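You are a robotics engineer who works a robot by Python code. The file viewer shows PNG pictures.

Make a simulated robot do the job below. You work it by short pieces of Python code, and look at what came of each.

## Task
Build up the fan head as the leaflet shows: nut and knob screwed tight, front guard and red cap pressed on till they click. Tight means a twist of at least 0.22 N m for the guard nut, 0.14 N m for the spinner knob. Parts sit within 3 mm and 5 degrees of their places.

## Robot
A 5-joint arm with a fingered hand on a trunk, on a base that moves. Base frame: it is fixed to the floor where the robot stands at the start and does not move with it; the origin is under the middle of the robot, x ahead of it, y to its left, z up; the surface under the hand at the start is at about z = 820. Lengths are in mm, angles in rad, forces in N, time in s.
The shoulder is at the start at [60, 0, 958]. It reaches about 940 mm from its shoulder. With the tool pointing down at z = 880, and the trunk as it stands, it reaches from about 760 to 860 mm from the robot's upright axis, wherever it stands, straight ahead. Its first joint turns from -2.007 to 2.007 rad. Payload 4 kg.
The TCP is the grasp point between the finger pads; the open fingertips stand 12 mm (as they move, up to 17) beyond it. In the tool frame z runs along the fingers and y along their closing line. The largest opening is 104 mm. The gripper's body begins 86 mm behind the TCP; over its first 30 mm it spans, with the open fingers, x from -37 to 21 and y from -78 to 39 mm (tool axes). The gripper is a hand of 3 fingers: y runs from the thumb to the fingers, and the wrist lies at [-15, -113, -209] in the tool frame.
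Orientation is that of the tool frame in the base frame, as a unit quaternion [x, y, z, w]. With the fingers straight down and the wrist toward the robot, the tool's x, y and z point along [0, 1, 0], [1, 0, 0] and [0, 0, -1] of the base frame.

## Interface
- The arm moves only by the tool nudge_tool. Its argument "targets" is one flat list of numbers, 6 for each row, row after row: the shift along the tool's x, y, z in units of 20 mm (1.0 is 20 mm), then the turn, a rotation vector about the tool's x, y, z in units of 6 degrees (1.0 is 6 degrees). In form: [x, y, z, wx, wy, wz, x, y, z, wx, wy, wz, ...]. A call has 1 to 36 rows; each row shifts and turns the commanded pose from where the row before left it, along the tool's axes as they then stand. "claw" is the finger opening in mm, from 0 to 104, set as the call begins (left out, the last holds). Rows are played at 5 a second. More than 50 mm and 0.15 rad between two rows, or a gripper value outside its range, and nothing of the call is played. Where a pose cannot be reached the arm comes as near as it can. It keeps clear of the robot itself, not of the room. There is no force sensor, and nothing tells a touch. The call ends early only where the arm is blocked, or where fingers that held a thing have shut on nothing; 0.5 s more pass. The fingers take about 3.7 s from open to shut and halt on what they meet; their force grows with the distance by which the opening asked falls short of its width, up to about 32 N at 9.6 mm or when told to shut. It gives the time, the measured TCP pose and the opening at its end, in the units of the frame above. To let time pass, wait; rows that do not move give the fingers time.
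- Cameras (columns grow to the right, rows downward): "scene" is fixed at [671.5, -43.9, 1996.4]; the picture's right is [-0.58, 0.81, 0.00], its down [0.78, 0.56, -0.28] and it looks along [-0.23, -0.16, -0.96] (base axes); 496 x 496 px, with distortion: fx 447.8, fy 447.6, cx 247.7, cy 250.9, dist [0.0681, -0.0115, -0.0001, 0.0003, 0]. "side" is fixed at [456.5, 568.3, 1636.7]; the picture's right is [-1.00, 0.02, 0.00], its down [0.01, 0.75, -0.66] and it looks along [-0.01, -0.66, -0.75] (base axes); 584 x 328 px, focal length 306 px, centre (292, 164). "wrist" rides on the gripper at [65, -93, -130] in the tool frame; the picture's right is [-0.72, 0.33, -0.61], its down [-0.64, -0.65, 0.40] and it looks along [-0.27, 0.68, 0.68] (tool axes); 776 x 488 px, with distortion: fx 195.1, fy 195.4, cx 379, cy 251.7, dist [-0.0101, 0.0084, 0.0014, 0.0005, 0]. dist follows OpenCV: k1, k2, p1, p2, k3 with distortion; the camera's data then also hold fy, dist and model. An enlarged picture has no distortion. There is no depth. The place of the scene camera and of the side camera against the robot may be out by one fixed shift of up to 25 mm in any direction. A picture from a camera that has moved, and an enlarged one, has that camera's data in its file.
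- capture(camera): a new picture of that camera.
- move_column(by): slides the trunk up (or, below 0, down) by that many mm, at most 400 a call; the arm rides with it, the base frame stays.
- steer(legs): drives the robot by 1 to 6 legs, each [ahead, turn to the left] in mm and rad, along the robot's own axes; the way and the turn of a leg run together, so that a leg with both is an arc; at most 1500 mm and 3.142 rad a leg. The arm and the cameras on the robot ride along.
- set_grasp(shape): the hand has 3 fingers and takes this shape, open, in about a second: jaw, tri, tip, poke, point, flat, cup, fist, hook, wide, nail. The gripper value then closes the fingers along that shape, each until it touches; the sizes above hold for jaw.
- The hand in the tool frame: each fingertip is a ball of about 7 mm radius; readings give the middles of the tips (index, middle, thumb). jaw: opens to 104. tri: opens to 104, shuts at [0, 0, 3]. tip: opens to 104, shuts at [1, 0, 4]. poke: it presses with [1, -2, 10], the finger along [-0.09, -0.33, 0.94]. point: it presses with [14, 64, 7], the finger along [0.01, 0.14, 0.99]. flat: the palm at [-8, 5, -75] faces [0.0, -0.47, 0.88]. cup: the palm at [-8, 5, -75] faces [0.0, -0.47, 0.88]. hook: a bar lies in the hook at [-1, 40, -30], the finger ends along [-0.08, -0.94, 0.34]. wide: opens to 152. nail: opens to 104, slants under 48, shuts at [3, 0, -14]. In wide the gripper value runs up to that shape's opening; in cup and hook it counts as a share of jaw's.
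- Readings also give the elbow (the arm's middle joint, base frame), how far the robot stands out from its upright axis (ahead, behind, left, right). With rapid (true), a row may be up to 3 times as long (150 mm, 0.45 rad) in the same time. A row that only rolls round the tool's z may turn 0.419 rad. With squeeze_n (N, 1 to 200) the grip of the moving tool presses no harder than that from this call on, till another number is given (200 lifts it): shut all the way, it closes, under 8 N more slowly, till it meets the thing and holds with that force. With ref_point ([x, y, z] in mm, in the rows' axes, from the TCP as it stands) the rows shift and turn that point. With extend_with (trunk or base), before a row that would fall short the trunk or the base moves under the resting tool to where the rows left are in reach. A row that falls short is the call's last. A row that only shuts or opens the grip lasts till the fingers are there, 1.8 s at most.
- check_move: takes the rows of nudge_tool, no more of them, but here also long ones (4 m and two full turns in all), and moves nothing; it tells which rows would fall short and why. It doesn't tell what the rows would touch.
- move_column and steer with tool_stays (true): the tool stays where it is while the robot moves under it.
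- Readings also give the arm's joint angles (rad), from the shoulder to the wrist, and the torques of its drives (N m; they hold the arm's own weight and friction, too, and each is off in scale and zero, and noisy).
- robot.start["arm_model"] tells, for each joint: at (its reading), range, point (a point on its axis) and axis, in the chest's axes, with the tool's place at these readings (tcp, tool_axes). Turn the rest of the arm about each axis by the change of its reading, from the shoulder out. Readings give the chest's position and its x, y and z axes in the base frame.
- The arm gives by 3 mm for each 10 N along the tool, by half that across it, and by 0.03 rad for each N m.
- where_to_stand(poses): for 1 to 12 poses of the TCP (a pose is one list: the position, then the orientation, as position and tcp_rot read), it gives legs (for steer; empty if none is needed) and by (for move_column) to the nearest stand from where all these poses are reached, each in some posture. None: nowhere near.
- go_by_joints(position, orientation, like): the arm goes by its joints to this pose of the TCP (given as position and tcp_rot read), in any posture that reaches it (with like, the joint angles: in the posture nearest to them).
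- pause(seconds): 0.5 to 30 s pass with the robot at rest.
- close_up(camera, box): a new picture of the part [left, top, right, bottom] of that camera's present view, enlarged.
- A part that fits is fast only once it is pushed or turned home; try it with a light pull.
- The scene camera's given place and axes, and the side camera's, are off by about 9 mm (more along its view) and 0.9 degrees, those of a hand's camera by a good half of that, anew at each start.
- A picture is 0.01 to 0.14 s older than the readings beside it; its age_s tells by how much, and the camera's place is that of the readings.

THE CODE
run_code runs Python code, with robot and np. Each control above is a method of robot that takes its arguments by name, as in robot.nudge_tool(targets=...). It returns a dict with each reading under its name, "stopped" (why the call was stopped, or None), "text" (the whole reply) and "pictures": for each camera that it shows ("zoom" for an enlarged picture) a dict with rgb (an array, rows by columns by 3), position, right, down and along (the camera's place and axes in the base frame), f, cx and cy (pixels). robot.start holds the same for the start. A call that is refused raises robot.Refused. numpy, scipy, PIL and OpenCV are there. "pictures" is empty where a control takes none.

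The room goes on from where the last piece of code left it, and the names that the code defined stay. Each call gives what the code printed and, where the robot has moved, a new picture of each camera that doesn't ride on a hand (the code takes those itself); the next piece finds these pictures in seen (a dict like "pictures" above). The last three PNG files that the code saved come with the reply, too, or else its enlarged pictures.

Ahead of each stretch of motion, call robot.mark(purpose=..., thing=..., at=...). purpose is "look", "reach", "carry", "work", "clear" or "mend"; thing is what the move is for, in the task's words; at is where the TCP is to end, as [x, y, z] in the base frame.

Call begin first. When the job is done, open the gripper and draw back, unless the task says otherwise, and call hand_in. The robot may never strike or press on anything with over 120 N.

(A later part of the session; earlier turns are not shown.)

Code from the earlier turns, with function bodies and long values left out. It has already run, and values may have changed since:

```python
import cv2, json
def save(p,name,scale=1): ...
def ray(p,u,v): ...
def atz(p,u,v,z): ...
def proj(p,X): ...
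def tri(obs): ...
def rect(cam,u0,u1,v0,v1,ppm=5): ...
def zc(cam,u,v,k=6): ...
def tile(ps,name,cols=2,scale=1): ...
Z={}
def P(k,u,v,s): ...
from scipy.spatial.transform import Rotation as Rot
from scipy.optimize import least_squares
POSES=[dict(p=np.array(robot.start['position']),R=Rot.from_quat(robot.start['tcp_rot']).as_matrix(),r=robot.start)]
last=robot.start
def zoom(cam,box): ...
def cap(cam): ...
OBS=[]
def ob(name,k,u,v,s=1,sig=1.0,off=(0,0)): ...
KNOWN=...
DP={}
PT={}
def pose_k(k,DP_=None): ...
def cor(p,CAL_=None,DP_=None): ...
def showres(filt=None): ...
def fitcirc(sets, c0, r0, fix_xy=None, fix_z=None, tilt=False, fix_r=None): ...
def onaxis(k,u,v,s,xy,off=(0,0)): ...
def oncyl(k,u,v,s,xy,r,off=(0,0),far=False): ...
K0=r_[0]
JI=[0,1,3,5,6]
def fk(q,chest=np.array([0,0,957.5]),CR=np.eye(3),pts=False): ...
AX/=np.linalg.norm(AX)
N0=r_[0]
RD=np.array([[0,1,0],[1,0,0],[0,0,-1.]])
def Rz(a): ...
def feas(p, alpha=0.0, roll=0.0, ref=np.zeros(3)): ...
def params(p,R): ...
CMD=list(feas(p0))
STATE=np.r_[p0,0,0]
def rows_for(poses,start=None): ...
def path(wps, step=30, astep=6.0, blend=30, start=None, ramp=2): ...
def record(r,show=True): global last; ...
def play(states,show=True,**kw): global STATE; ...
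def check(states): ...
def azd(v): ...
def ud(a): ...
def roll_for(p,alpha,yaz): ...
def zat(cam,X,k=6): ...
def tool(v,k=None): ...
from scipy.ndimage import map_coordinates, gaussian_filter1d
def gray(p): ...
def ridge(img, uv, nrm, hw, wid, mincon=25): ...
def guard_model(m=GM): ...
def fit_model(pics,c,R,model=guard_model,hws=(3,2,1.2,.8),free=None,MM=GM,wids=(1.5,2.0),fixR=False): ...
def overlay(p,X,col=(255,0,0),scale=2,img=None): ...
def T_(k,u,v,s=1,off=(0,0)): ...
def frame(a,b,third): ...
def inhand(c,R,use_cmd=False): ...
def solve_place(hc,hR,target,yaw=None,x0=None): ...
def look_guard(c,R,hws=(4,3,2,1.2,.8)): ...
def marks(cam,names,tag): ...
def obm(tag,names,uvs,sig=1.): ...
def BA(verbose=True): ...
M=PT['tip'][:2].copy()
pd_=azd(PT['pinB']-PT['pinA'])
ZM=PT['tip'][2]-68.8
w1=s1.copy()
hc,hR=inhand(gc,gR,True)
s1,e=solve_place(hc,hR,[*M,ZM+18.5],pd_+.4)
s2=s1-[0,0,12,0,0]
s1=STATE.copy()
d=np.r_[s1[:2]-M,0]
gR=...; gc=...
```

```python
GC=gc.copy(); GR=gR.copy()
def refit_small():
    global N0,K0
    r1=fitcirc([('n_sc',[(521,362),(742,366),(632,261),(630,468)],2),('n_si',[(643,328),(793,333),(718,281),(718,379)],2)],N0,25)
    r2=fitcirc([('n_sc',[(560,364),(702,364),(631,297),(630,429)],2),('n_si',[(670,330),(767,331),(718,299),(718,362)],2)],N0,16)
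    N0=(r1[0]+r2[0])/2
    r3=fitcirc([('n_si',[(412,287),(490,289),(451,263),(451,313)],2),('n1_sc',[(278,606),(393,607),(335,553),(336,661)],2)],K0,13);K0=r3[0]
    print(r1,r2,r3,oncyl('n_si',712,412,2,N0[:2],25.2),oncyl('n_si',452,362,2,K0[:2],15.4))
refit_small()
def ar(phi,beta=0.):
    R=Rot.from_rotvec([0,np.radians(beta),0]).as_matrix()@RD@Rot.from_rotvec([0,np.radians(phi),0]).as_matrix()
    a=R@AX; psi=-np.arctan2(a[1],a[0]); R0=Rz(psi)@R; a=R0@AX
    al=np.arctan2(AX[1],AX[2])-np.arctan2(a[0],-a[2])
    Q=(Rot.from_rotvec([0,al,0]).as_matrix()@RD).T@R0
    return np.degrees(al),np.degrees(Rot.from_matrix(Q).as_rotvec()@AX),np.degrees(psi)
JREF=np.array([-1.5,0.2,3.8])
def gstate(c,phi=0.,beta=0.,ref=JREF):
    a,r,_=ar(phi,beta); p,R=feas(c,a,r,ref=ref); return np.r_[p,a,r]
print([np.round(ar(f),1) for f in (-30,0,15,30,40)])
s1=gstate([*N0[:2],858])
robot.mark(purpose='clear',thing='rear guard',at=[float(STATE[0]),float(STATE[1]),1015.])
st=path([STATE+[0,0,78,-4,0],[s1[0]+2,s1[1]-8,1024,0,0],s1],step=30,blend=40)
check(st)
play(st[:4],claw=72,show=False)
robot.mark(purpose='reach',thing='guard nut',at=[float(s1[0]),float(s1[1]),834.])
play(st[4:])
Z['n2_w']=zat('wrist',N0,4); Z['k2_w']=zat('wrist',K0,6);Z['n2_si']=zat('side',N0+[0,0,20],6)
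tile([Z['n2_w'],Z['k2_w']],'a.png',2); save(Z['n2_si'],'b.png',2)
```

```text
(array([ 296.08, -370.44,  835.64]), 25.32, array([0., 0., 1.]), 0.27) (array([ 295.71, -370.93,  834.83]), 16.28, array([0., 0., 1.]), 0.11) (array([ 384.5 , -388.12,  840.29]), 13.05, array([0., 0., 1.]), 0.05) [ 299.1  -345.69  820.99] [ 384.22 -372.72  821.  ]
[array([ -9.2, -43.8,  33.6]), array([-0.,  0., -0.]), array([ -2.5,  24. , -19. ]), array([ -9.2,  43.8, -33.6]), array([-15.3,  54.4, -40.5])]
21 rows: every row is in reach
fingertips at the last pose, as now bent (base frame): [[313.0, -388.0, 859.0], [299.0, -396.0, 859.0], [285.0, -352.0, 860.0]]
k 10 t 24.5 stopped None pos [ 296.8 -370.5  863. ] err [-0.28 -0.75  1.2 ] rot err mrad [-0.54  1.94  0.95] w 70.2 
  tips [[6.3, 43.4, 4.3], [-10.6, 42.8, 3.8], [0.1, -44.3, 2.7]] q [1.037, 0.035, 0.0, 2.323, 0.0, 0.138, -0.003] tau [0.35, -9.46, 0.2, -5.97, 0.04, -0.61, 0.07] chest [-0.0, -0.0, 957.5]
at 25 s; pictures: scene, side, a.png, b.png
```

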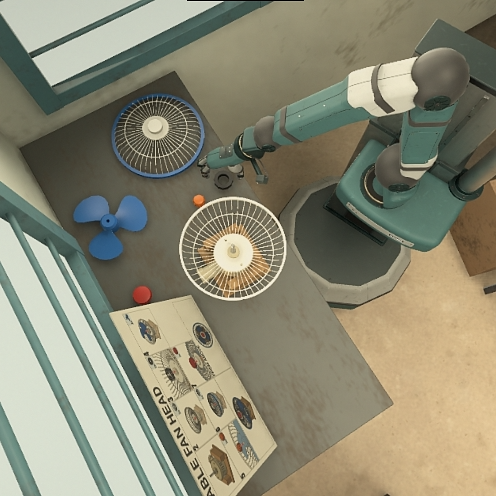

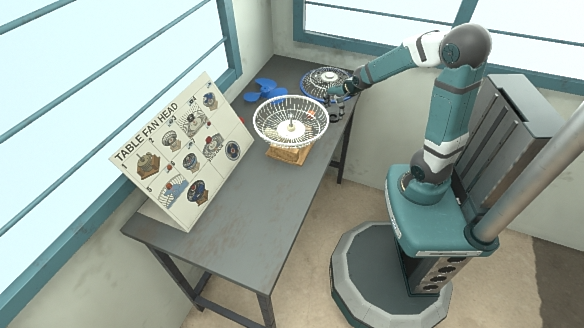

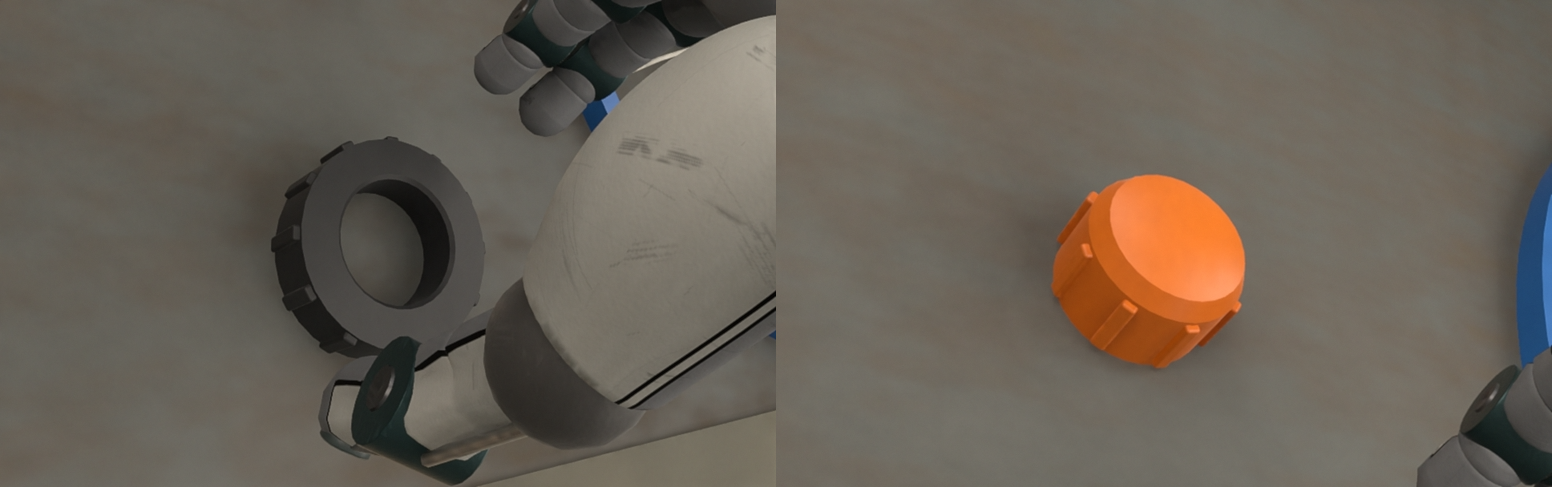

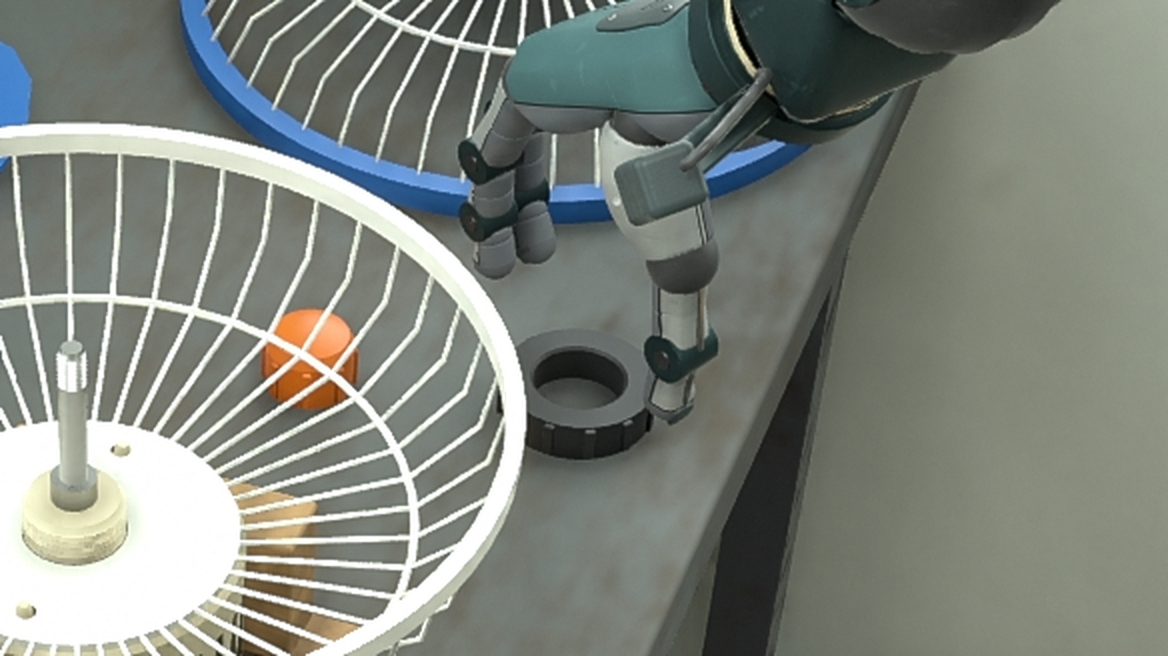

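```python
def obc(name,k,pts,s,c0,r0,off=(0,0),sig=1.):
    c=fitcirc([(k,pts,s,off)],c0,r0,fix_z=c0[2]); p=Z[k]; u,v=proj(cor(p),c[0])[0]; OBS.append((name,p,u,v,sig)); print(name,k,c[0],c[1],c[3])
obc('nT','n_sc',[(560,364),(702,364),(631,297),(630,429)],2,N0,16)
obc('nT','n_si',[(670,330),(767,331),(718,299),(718,362)],2,N0,16)
obc('nT','n2_w',[(340,235),(455,250),(390,179),(405,308)],1,N0,16,sig=1.5)
obc('kT','n_si',[(412,287),(490,289),(451,263),(451,313)],2,K0,13)
obc('kT','n1_sc',[(278,606),(393,607),(335,553),(336,661)],2,K0,13)
obc('kT','k2_w',[(1110,218),(1244.5,260),(1155,174.5),(1200,301)],1,K0,13,off=(776,0),sig=1.5)
ob('@i2','n2_w',501,68,1,2);ob('@i2','n2_si',493,257,2,1.2);ob('@m2','n2_w',546,109,1,2);ob('@m2','n2_si',536,244,2,1.2)
for n,f in zip(('@i2','@m2'),last['fingertips']): KNOWN[n]=(np.array(f),.7)
BA(); refit_small(); M=PT['tip'][:2].copy()
```

```text
nT n_sc [ 295.76 -370.83  835.23] 16.35 0.03
nT n_si [ 295.89 -370.45  835.23] 16.19 0.05
nT n2_w [ 295.12 -374.    835.23] 15.86 0.27
kT n_si [ 384.52 -388.12  840.29] 13.1 0.0
kT n1_sc [ 384.49 -388.12  840.29] 13.0 0.02
kT k2_w [ 385.67 -391.87  840.29] 13.11 0.02
cost 23.950316979714405 n 107
scene [  5.45  14.08 -12.62 -23.24  10.53  -4.78] [3.01 2.73 2.13 2.26 2.93 2.22]
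side [  0.67  13.07  -3.41  -2.47 -16.79  -4.22] [3.   2.13 2.73 2.5  2.81 2.14]
wrist [ 4.63  1.38  0.19 10.39  2.08 -9.27] [0.77 0.76 1.26 3.45 3.34 2.74]
L1 [ 609.78 -241.73  832.33] [0.76 1.06 1.45] | L2 [ 649.72 -258.72  906.5 ] [0.74 1.06 1.41] | L3 [ 730.77 -292.9  1059.62] [0.85 1.15 1.32] | T1 [523.89 315.09 819.87] [1.51 1.42 2.26] | T2 [  98.94 -695.73  820.02] [2.06 2.71 2.25] | T3 [ 552.04 -886.14  820.  ] [1.93 3.29 2.41] | W1 [ 452.61 -816.05  926.93] [1.74 3.51 3.35] | bT [ 576.31 -538.49  855.56] [1.11 1.79 2.06] | capT [ 676.87 -349.13  834.59] [0.99 1.37 2.8 ] | fT [ 293.75 -602.33  878.4 ] [1.38 2.07 1.88] | g4A [ 443.76 -247.3  1010.45] [0.86 1.11 1.36] | g4B [ 476.23 -180.77 1007.27] [0.79 1.01 1.31] | hA [581.23  73.64 824.7 ] [0.92 1.02 1.6 ] | hB [578.33 147.57 824.72] [1.03 1.02 1.61] | kT [ 384.82 -387.71  841.95] [0.9  1.29 1.42] | nT [ 295.71 -371.08  835.96] [0.9  1.52 1.82] | pinA [ 449.51 -246.    915.97] [0.69 1.05 1.25] | pinB [ 478.01 -177.8   916.02] [0.67 0.98 1.24] | tip [ 463.78 -211.92  981.46] [0.65 0.99 1.21] | {0: array([ 0.83,  0.57,  0.54, -0.86, -1.17, -0.34]), 1: array([-0.17, -0.2 , -0.03,  0.15,  0.13,  1.23]), 4: array([-0.77, -1.49,  0.04,  0.21, -0.21,  0.2 ]), 5: array([ 0.13,  0.14, -0.12, -0.18, -0.22, -0.44]), 10: array([-0.01,  0.67, -0.5 ,  0.38,  0.28, -0.01])}
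(array([ 296.25, -370.44,  836.82]), 25.32, array([0., 0., 1.]), 0.28) (array([ 295.89, -370.93,  836.01]), 16.28, array([0., 0., 1.]), 0.12) (array([ 384.68, -387.89,  841.39]), 13.05, array([0., 0., 1.]), 0.05) [ 299.24 -345.69  822.18] [ 384.36 -372.5   822.11]
at 25 s; pictures: none, as the robot has not moved
```

```python
s1=gstate([N0[0],N0[1]-.3,830.3])
play(path([s1],step=12),show=False)
play([STATE],claw=42,squeeze_n=10)
Z['a']=zat('wrist',N0,4);Z['b']=zat('side',N0,6);Z['c']=zat('scene',N0,6)
def circ(c,r,n=36,R=np.eye(3)): return np.array(c)+np.array([ud(a)*r for a in np.arange(n)*360/n])@R.T
tile([overlay(Z[k],np.r_[circ(N0,25.2),circ(N0,16.2)],scale=1.2) for k in 'ab'],'a.png',2); save(Z['c'],'b.png',1.5)
```

```text
k 12 t 27.1 stopped None pos [ 299.1 -372.9  835.5] err [ 1.84 -2.85  1.4 ] rot err mrad [-1.94 -0.52  0.95] w 45.9 
  tips [[5.9, 29.6, 3.4], [-10.9, 30.0, 3.4], [0.0, -29.6, 3.0]] q [1.037, 0.101, 0.0, 2.342, 0.0, 0.052, -0.003] tau [0.54, -9.66, 0.43, -5.81, -0.01, -0.6, 0.07] chest [-0.1, 0.1, 957.5]
at 27 s; pictures: scene, side, a.png, b.png
```

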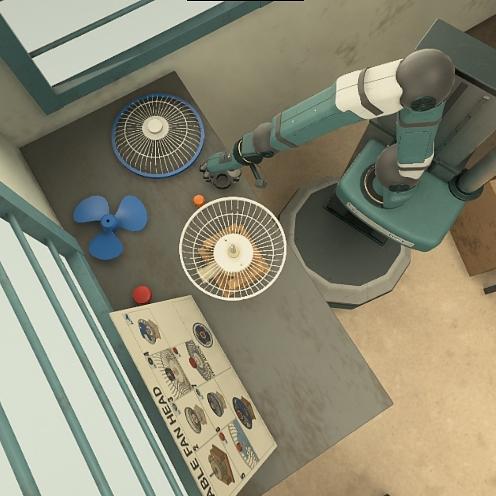

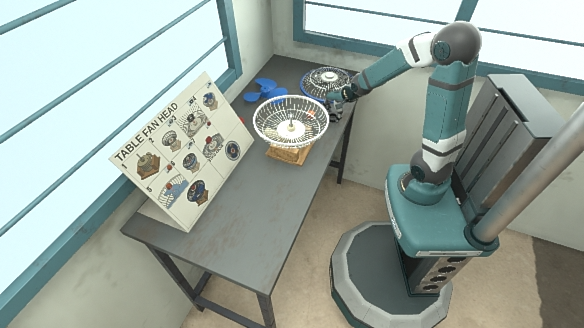

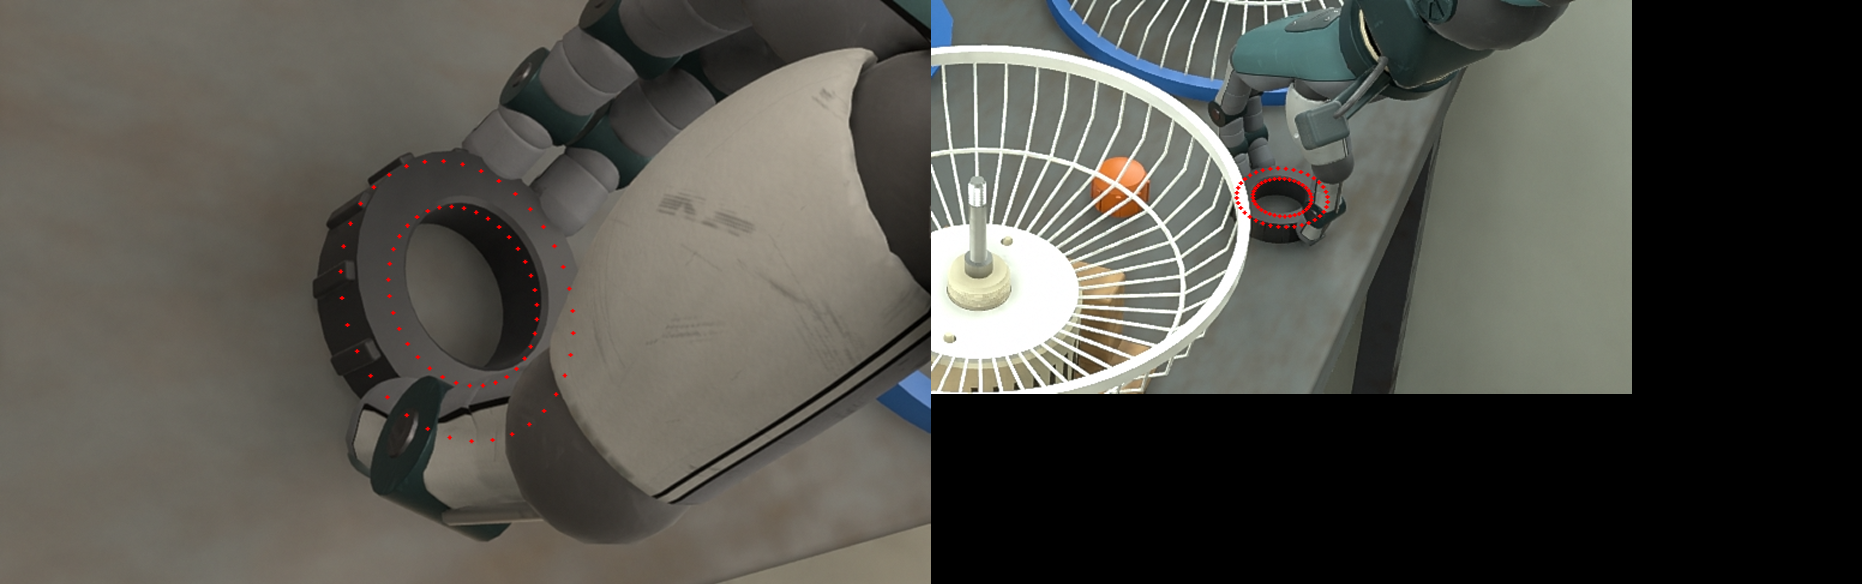

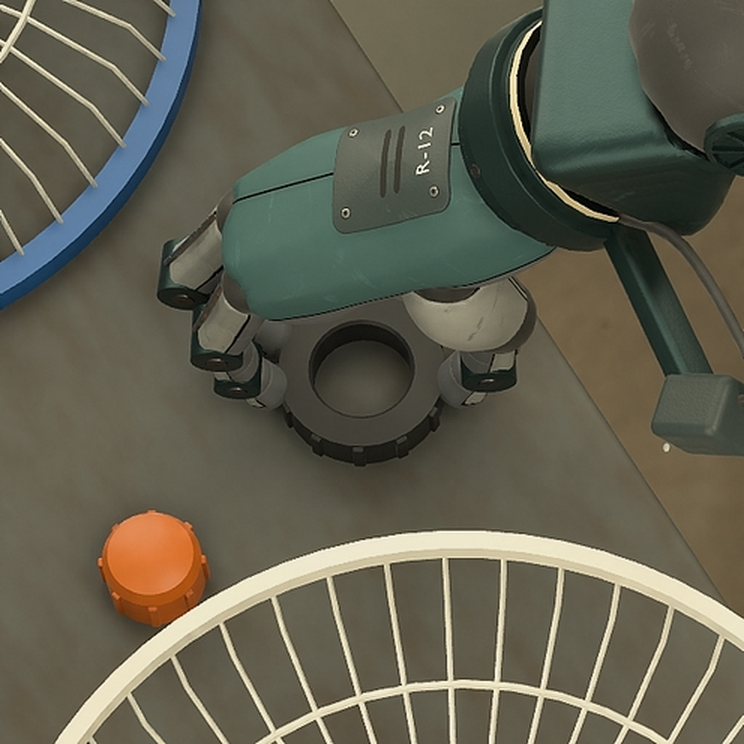

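```python
for k in (9,10,11,12): print(k,POSES[k]['p']-POSES[k]['cmd'][0],fk([POSES[k]['r']['joint angles'][j] for j in JI])[0]-POSES[k]['cmd'][0])
r_=fitcirc([('a',[(405,265),(548,300),(462,202),(496,371)],1.2),('c',[(309,368),(415,370),(362,320),(362,418)],1.5)],N0,16,tilt=True);print(r_)
nc=r_[0]; nh,_=inhand(nc,np.eye(3)); print('nut top in hand',nh)
ZT=PT['tip'][2]; ZB=ZT-55.25; ZP=ZT-67.0; print('boss top',ZB,'plate top',ZP)
s1=gstate([*M,ZB+14.3+5],ref=nh); w1=STATE.copy(); w1[2]=1018; w2=s1.copy(); w2[2]=1022
robot.mark(purpose='carry',thing='guard nut',at=[float(s1[0]),float(s1[1]),932.])
play(path([w1,w2,s1],step=28,blend=28))
c_=np.r_[M,ZB+19.3]
def look3(c,kw=4):
    Z['a']=zat('wrist',c,kw);Z['b']=zat('side',c,6);Z['c']=zat('scene',c,6)
    save(Z['a'],'a.png',1.5);save(Z['b'],'b.png',2);save(Z['c'],'c.png',2)
look3(c_) # save
```

```text
9 [-2.31 -0.58  0.06] [-1.85 -1.66  0.86]
10 [-0.28 -0.75  1.2 ] [-0.59 -0.84 -0.47]
11 [ 1.84 -2.85  1.5 ] [ 0.87 -3.3   1.42]
12 [ 1.84 -2.85  1.4 ] [ 0.4  -2.52  0.68]
(array([ 296.76, -373.84,  837.2 ]), 16.68, array([ 0.13, -0.14,  0.98]), 0.52)
nut top in hand [-2.49 -0.38 -1.7 ]
boss top 926.2118806104897 plate top 914.4618806104897
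k 13 t 31.4 stopped None pos [ 463.6 -211.   943.8] err [-1.73 -1.06 -0.02] rot err mrad [-3.76  2.45  0.97] w 44.2 
  tips [[6.1, 29.2, 4.6], [-11.8, 28.6, 3.7], [-0.3, -30.8, 2.3]] q [0.515, -0.059, 0.0, 2.152, 0.0, 0.401, -0.007] tau [0.33, -9.03, 0.1, -7.21, 0.02, -0.49, 0.1] chest [-0.1, 0.2, 957.5]
at 31 s; pictures: scene, side, a.png, b.png, c.png
```

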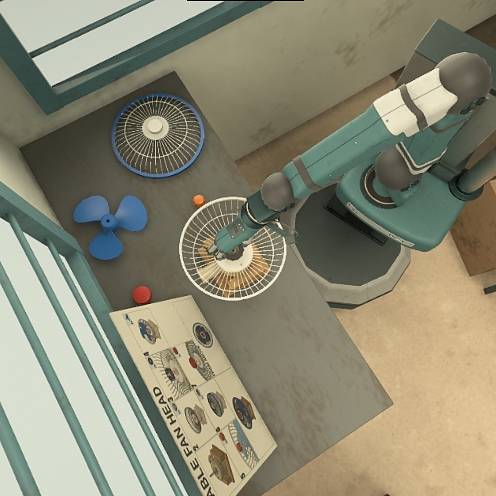

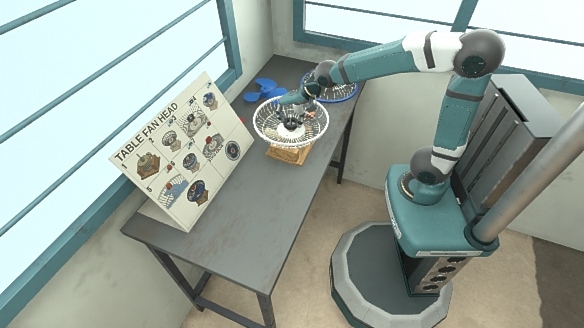

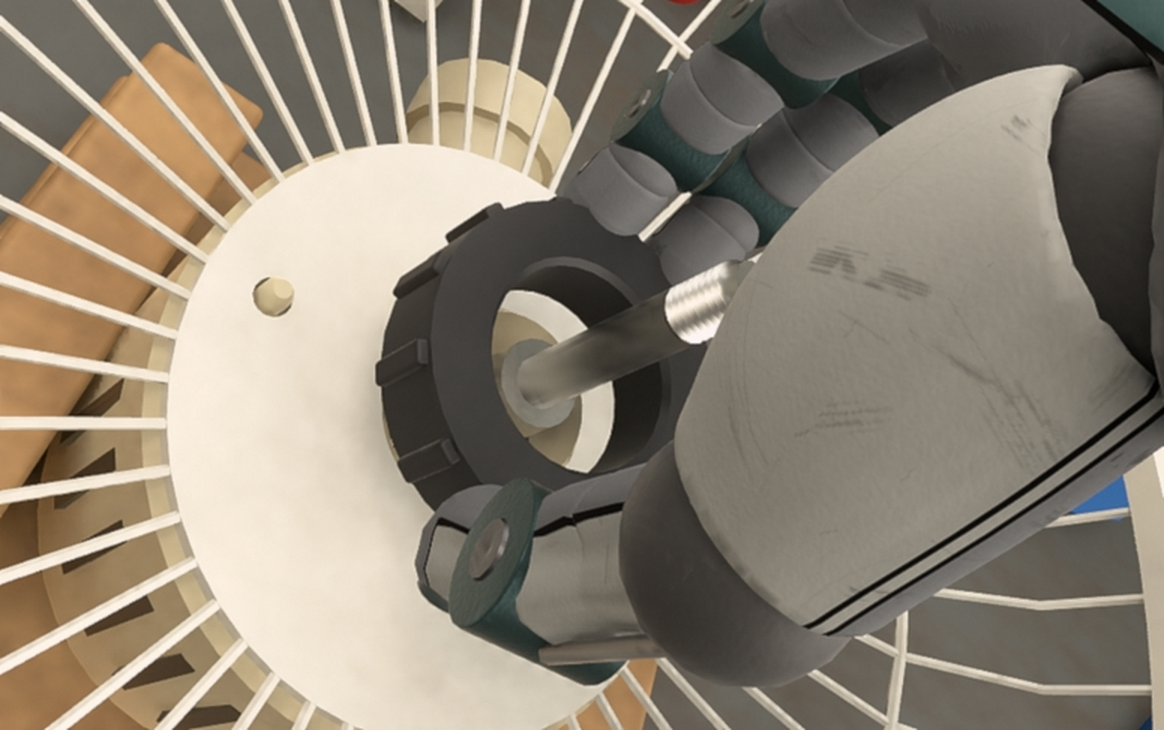

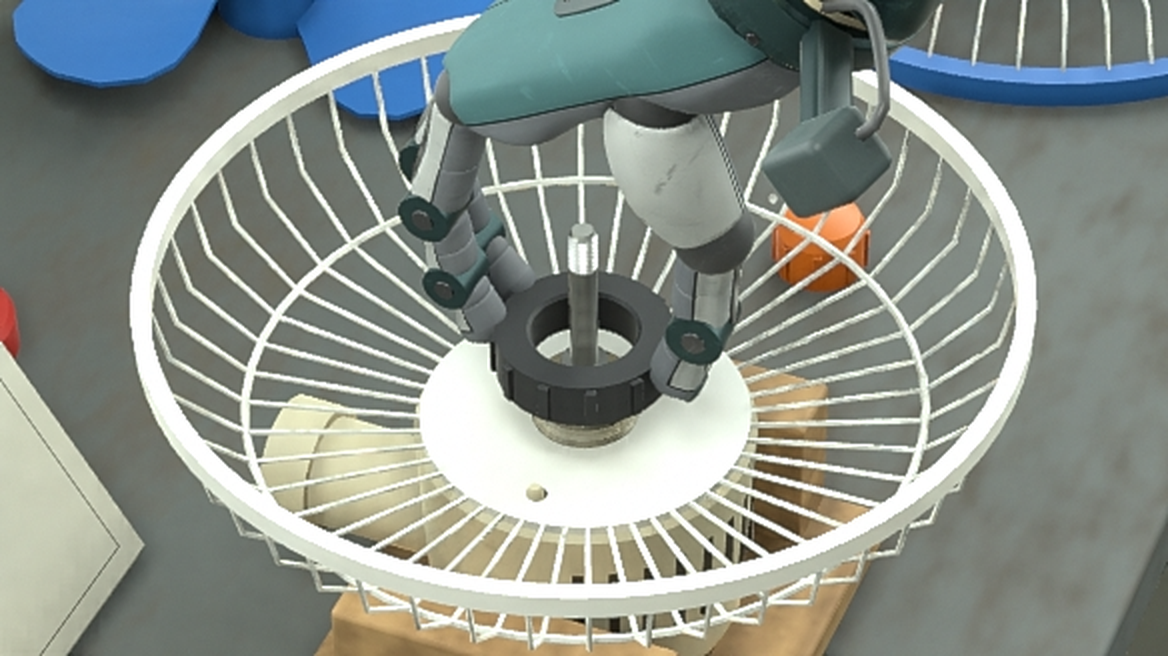

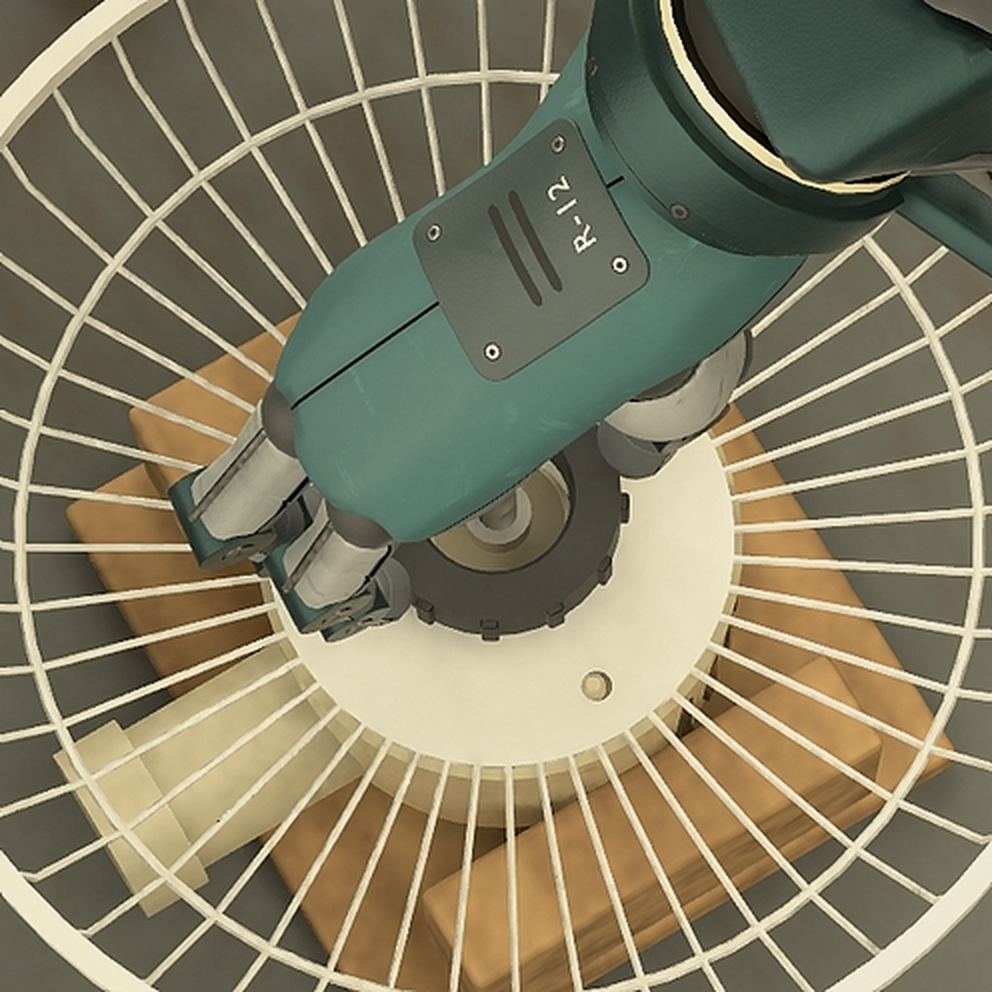

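```python
Z['G_sc']=zat('scene',GC+[0,0,25],4);Z['G_si']=zat('side',GC+[0,0,30],6)
GC,GR=fit_model([Z['G_sc'],Z['G_si']],np.r_[M,ZP],GR,hws=(2,1.2,.8)); ZP=GC[2]
def fix_wrist(hws=(3,2,1.2,.7)):
    k=len(POSES)-1; DP[k]=np.zeros(6); z=zat('wrist',GC,1.7)
    c,R=fit_model([z],GC,GR,hws=hws,wids=(1.8,2.3))
    dR=GR@R.T; t=POSES[k]['p']; DP[k]=np.r_[GC+dR@(t-c)-t,Rot.from_matrix(dR).as_rotvec()*1000]
    t,S=pose_k(k); print('DP',DP[k],'true-cmd',t-CMD[0],Rot.from_matrix(S@CMD[1].T).as_rotvec()*1000); return z
zz=fix_wrist()
def edge(p,uv,n,hw,thr=2.0):
    s=np.arange(-hw-4,hw+4.01,.25); xs=uv[0]+s*n[0];ys=uv[1]+s*n[1]; H,W=p['rgb'].shape[:2]
    if xs.min()<2 or ys.min()<2 or xs.max()>W-3 or ys.max()>H-3: return None
    if 'flt' not in p: p['flt']=p['rgb'].astype(float)
    g=0
    for ch in range(3):
        v=np.mean([map_coordinates(p['flt'][:,:,ch],[ys+o*n[0],xs-o*n[1]],order=1) for o in (-1.5,0,1.5)],0)
        g=g+(gaussian_filter1d(v,3,order=1)*4)**2
    g=np.sqrt(g/3); pk=[i for i in range(1,len(s)-1) if abs(s[i])<=hw and g[i]>thr and g[i]>=g[i-1] and g[i]>g[i+1]]
    if not pk: return None
    return s[max(pk,key=lambda i:np.sqrt(g[i])*(1-.7*abs(s[i])/hw))]
def fit_rev(pics,c,circles,R=np.eye(3),hws=(1.5,1,.6,.4),tilt=True,n=48,free=False,show=None):
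    # circles: (r, dz, vis) with vis 'all', 'near' or 'far'
    circles=[list(x) for x in circles]; c=np.array(c,float); E=np.array([ud(a) for a in np.arange(n)*360/n]); Tn=np.c_[-E[:,1],E[:,0],E[:,2]]
    for hw in hws:
        meas=[]
        for p in pics:
            q=cor(p)
            for ci,(r,dz,vis) in enumerate(circles):
                X=c+(E*r+[0,0,dz])@R.T; uv=proj(q,X); t=proj(q,X+Tn@R.T*.1)-uv; t/=np.linalg.norm(t,axis=1)[:,None]; nn=np.c_[-t[:,1],t[:,0]]
                ppm=np.linalg.norm(np.stack([((proj(q,X+d*.1)-uv)*nn).sum(1)*10 for d in np.eye(3)],1),axis=1)
                facing=((q['position']-X)*(E@R.T)).sum(1); idx=[];tg=[]
                for i in range(n):
                    if (vis=='near' and facing[i]<0) or (vis=='far' and facing[i]>0): continue
                    o=edge(p,uv[i],nn[i],max(hw*ppm[i],1.0))
                    if o is not None: idx.append(i);tg.append(uv[i]+o*nn[i])
                if idx: meas.append((q,ci,np.array(idx),np.array(tg),nn[idx],np.minimum(ppm[idx],1e9)))
        def f(x):
            R2=Rot.from_rotvec([x[3]/20,x[4]/20,0]).as_matrix()@R; out=[x*1e-2]+([] if tilt else [x[3:5]*1e3])
            for q,ci,i,tg,nn,pp in meas:
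                r,dz,_=circles[ci]
                if free: r+=x[5+2*ci]; dz+=x[6+2*ci]*(ci>0)
                out.append(((proj(q,c+x[:3]+(E[i]*r+[0,0,dz])@R2.T)-tg)*nn).sum(1)/pp)
            return np.concatenate(out)
        s=least_squares(f,np.zeros(5+(2*len(circles) if free else 0)),loss='cauchy',f_scale=hw/4); x=s.x
        c=c+x[:3];R=Rot.from_rotvec([x[3]/20,x[4]/20,0]).as_matrix()@R
        if free:
            for ci in range(len(circles)): circles[ci][0]=round(circles[ci][0]+float(x[5+2*ci]),2); circles[ci][1]=round(circles[ci][1]+float(x[6+2*ci])*(ci>0),2)
    r=f(x)[len(x):]; print('rev n',len(r),'inliers',int((abs(r)<.15).sum()),'c',c,'off axis',c[:2]-M,'tilt',np.degrees(R[:2,2]),circles if free else '')
    if show:
        X=np.vstack([c+(E[::2]*r+[0,0,dz])@R.T for r,dz,_ in circles]); ims=[]
        for p in pics:
            uv=proj(cor(p),X); lo=uv.min(0);hi=uv.max(0); ce=(lo+hi)/2; h=max(hi-lo)*.8; sc=600/(2*h)
            q=dict(p); q['rgb']=cv2.warpAffine(p['rgb'],np.array([[sc,0,-(ce[0]-h)*sc],[0,sc,-(ce[1]-h)*sc]]),(600,600),flags=cv2.INTER_CUBIC)
            q.update(f=p['f']*sc,cx=(p['cx']-ce[0]+h)*sc,cy=(p['cy']-ce[1]+h)*sc); ims.append(overlay(q,X,scale=1,col=(0,255,0)))
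        tile(ims,show,3)
    return (c,R,circles) if free else (c,R)
NUT=[(25.1,0,'all'),(16.2,0,'all'),(25.1,-14.2,'near'),(15.4,-13.4,'far')]
_,_,NUT=fit_rev([Z['n_sc'],Z['n_si'],Z['n2_w']],N0,NUT,tilt=False,free=True,show='a.png')
r_=fitcirc([('a',[(491,350),(505,297),(510,415),(580,472),(560,257),(671,385)],1.5),('b',[(527,328),(647,329),(587,367),(587,289)],2),('c',[(500,572),(577,500),(450,556),(550,551)],2)],c_,16.2,fix_r=NUT[1][0]);print(r_)
nc,nR=fit_rev([Z['a'],Z['b'],Z['c']],r_[0],NUT,show='b.png') # save
```

```text
n [199, 178] median res mm 0.09 c [ 463.9  -211.76  914.2 ] yaw 68.11 tilt deg [-0.07 -0.15]
n [157] median res mm 0.041 c [ 464.54 -211.5   914.13] yaw 68.2 tilt deg [ 0.02 -0.04]
DP [-0.68 -0.31  0.07  1.82 -1.45 -1.5 ] true-cmd [-2.42 -1.37  0.05] [-1.94  1.   -0.52]
rev n 381 inliers 222 c [ 295.98 -371.09  835.74] off axis [-167.8  -159.17] tilt [ 0. -0.] [[25.43, 0.0, 'all'], [16.32, 0.03, 'all'], [25.29, -14.26, 'near'], [15.41, -13.22, 'far']]
(array([ 463.35, -212.6 ,  945.77]), 16.32, array([0., 0., 1.]), 0.5)
rev n 272 inliers 177 c [ 463.95 -212.61  945.3 ] off axis [ 0.17 -0.69] tilt [ 0.49 -0.21]
at 31 s; pictures: a.png, b.png
```

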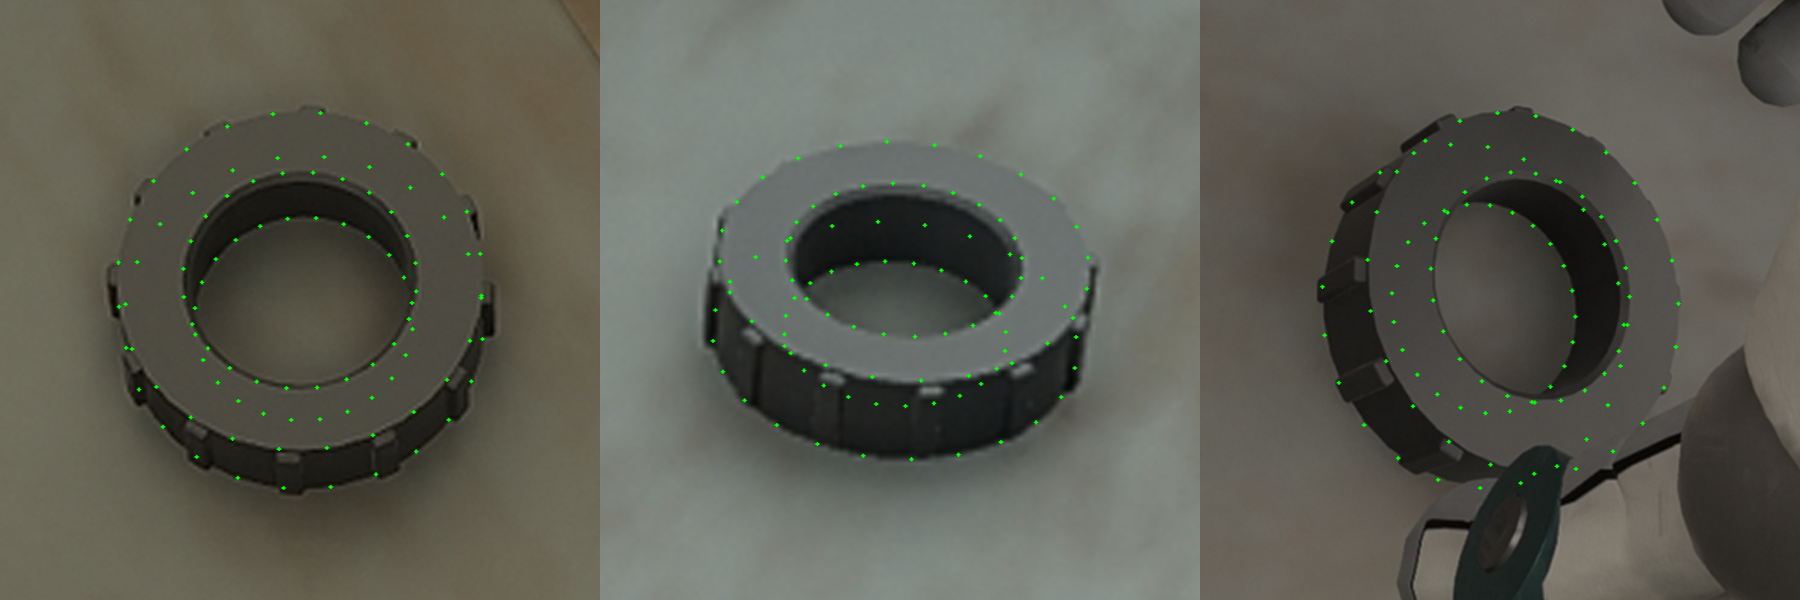

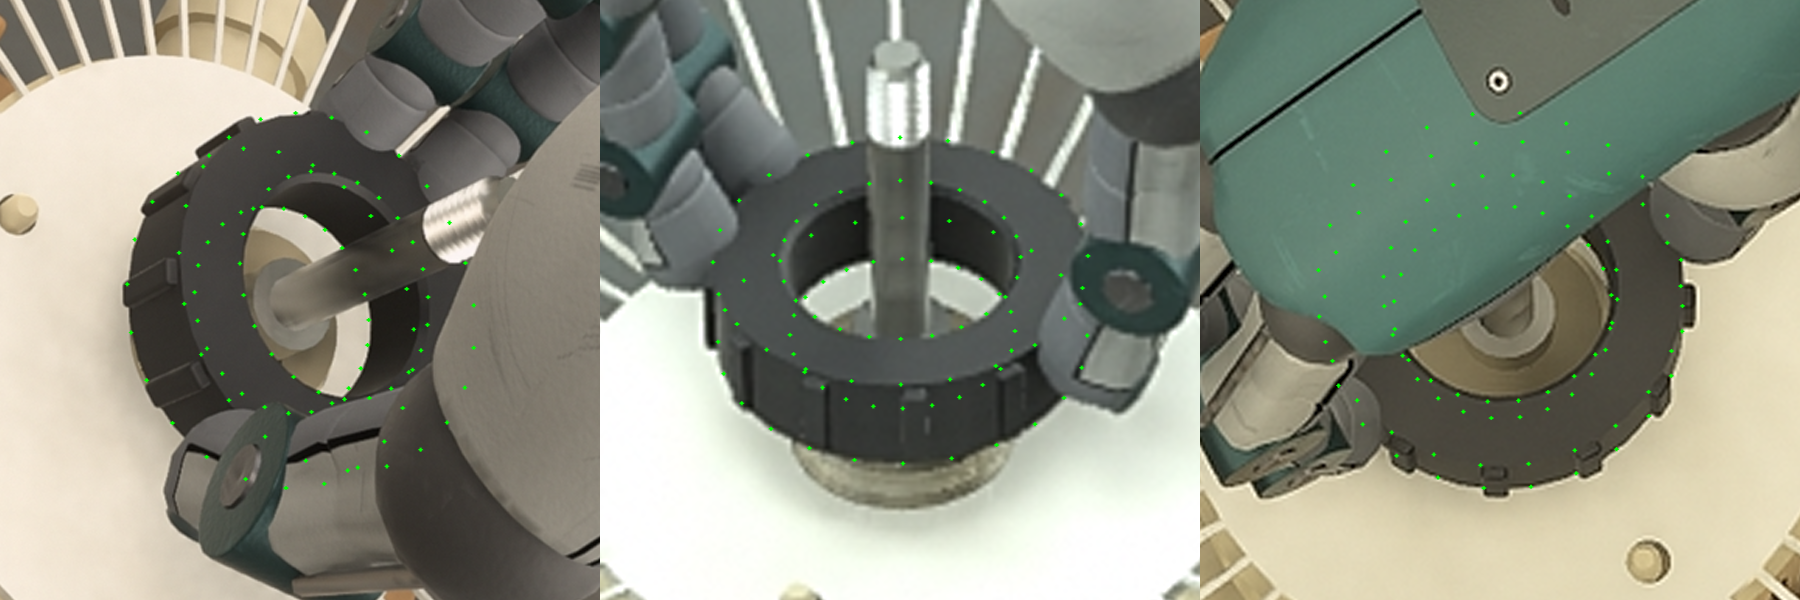

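```python
s1=STATE+[0,0.65,0,0,0]
play([s1-[0,0,d,0,0] for d in (1,3.5,6,8.5,10.5,11.5)])
def look_nut(c,hws=(3,2,1.5,1,.6,.4)):
    fix_wrist(); Z['a']=zat('wrist',c,4);Z['b']=zat('side',c,6);Z['c']=zat('scene',c,6)
    c,R=fit_rev([Z['a'],Z['b'],Z['c']],c,NUT,hws=hws,show='a.png'); print('gap under nut',round(c[2]-14.26-ZP,2),'tips over plate',[round(tool(f)[2]-ZP,1) for f in last['fingertips']],'tips r',[round(np.linalg.norm(tool(f)[:2]-M),1) for f in last['fingertips']]); return c,R
nc,nR=look_nut(np.r_[M,nc[2]-10]) # save
```

```text
k 14 t 32.9 stopped None pos [ 465.2 -211.4  934. ] err [-0.13 -2.11  1.68] rot err mrad [-4.47 -0.29  0.74] w 43.8 
  tips [[6.1, 29.2, 4.6], [-11.8, 28.6, 3.7], [-0.3, -30.8, 2.3]] q [0.513, -0.047, 0.0, 2.175, 0.0, 0.365, -0.005] tau [0.31, -7.62, 0.04, -4.95, 0.01, 0.24, 0.04] chest [-0.1, 0.1, 957.6]
n [152] median res mm 0.04 c [ 464.5 -211.5  913.4] yaw 68.16 tilt deg [ 0.14 -0.14]
DP [-0.67 -0.26  0.8   0.1  -3.63 -0.87] true-cmd [-0.81 -2.37  2.49] [-4.38 -3.92 -0.14]
rev n 243 inliers 163 c [ 463.96 -211.9   934.46] off axis [0.18 0.02] tilt [ 0.15 -0.27] 
gap under nut 6.0 tips over plate [np.float64(16.2), np.float64(17.1), np.float64(18.1)] tips r [np.float64(30.5), np.float64(31.2), np.float64(30.3)]
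at 33 s; pictures: scene, side, a.png
```

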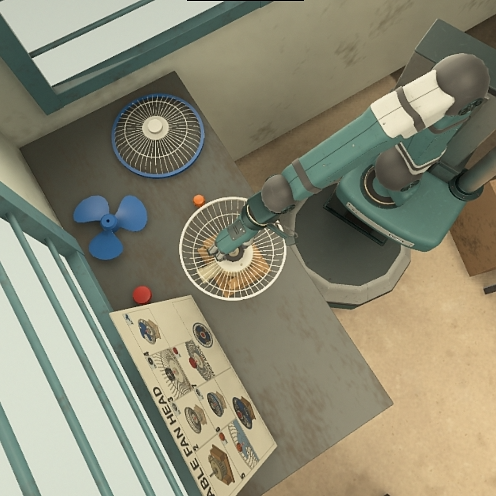

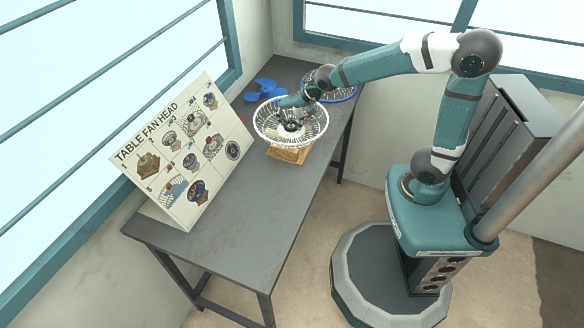

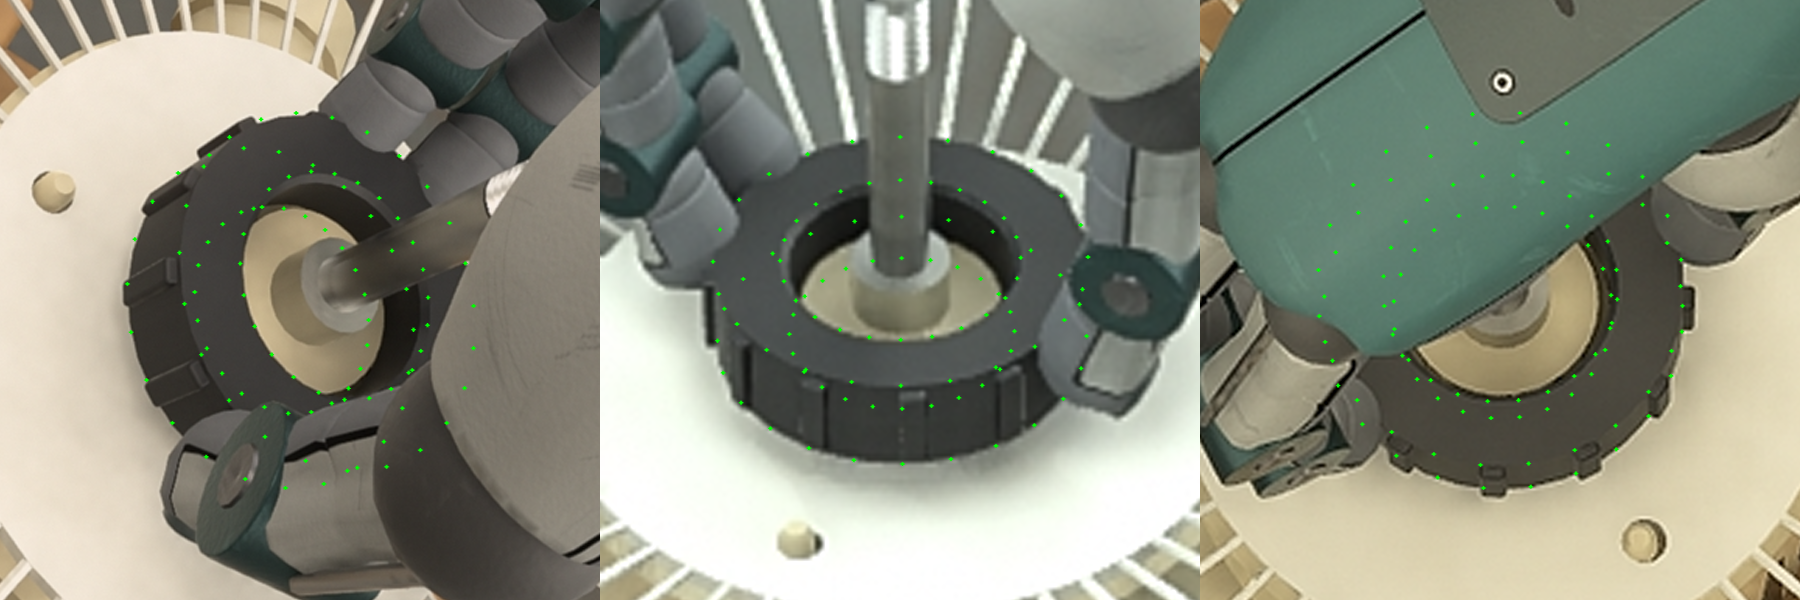

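```python
def rib_phase(p,c,r,dz,n):
    a=np.arange(720)*.5; q=cor(p); X=np.array(c)+np.array([ud(x)*r for x in a])+[0,0,dz]; uv=proj(q,X)
    v=map_coordinates(gray(p),[uv[:,1],uv[:,0]],order=1); return a,v
def unwrap_img(p,c,dz,R=34,ppm=8):
    g=(np.arange(2*R*ppm)+.5)/ppm-R; xx,yy=np.meshgrid(g,-g); X=np.c_[xx.ravel(),yy.ravel(),np.full(xx.size,dz)]+c
    uv=proj(cor(p),X).astype(np.float32); im=cv2.remap(p['rgb'],uv[:,0].reshape(xx.shape),uv[:,1].reshape(xx.shape),cv2.INTER_CUBIC)
    for a in range(0,360,5):
        e=ud(a)[:2]*[1,-1]; l=4 if a%30==0 else (2 if a%10==0 else 1)
        cv2.line(im,tuple(np.round((R+e*(R-1-l))*ppm).astype(int)),tuple(np.round((R+e*(R-1))*ppm).astype(int)),(255,0,0) if a%30==0 else (0,0,255),1,cv2.LINE_AA)
    return im
prev=[unwrap_img(Z[k],nc,-1.5) for k in 'abc']
t,S=pose_k(len(POSES)-1); REF=S.T@(np.r_[M,t[2]-3.6]-t); print('ref',REF)
c0=CMD[0]+CMD[1]@REF; print('cmd centre',c0,c0[:2]-M)
robot.mark(purpose='work',thing='guard nut',at=[float(M[0]),float(M[1]),930.])
def phis(p0,p1,beta=0.,step=7.8):
    f=np.linspace(p0,p1,200); A=np.array([ar(x,beta)[:2] for x in f]); s=np.r_[0,np.cumsum(np.linalg.norm(np.diff(A,axis=0),axis=1))]
    n=int(np.ceil(s[-1]/step))+1; v=np.ones(n);v[0]=v[-1]=.5
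    return np.interp(np.cumsum(v)/v.sum()*s[-1],s,f)
st=[gstate(c0+[0,0,.5*min(1,f/10)],f,0,REF) for f in phis(0,30,step=6.5)]
rows=rows_for([feas(s[:3],s[3],s[4]) for s in st]);print(np.linalg.norm(rows[:,3:],axis=1)*6)
play(st)
nc,nR=look_nut(nc,hws=(1.5,1,.6,.4))
cur=[unwrap_img(Z[k],nc,-1.5) for k in 'abc']; tile(prev+cur,'b.png',3) # save
```

```text
ref [-0.59 -0.54  3.6 ]
cmd centre [ 464.57 -209.53  928.72] [0.79 2.39]
[3.44 6.86 6.83 6.79 6.74 6.69 6.64 3.3 ]
k 15 t 34.9 stopped None pos [ 462.6 -212.2  932.3] err [-1.02 -1.64 -0.33] rot err mrad [-6.29  8.95  2.38] w 43.9 
  tips [[6.7, 30.5, 3.6], [-11.1, 30.1, 3.5], [-0.3, -30.8, 2.3]] q [0.562, -0.126, 0.0, 2.368, 0.0, 0.094, 0.754] tau [0.91, -6.95, 0.13, -4.95, 0.03, -0.03, 0.01] chest [0.2, 0.1, 957.5]
n [160] median res mm 0.046 c [ 465.21 -212.72  914.71] yaw 68.26 tilt deg [ 0.03 -0.12]
DP [-1.34  0.96 -0.51  0.53 -1.67 -2.57] true-cmd [-2.36 -0.68 -0.84] [-5.75  7.28 -0.2 ]
rev n 305 inliers 175 c [ 463.9  -211.95  934.17] off axis [ 0.12 -0.03] tilt [-0.01 -0.02] 
gap under nut 5.71 tips over plate [np.float64(17.8), np.float64(9.1), np.float64(15.4)] tips r [np.float64(29.4), np.float64(30.1), np.float64(32.5)]
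at 35 s; pictures: scene, side, a.png, b.png
```

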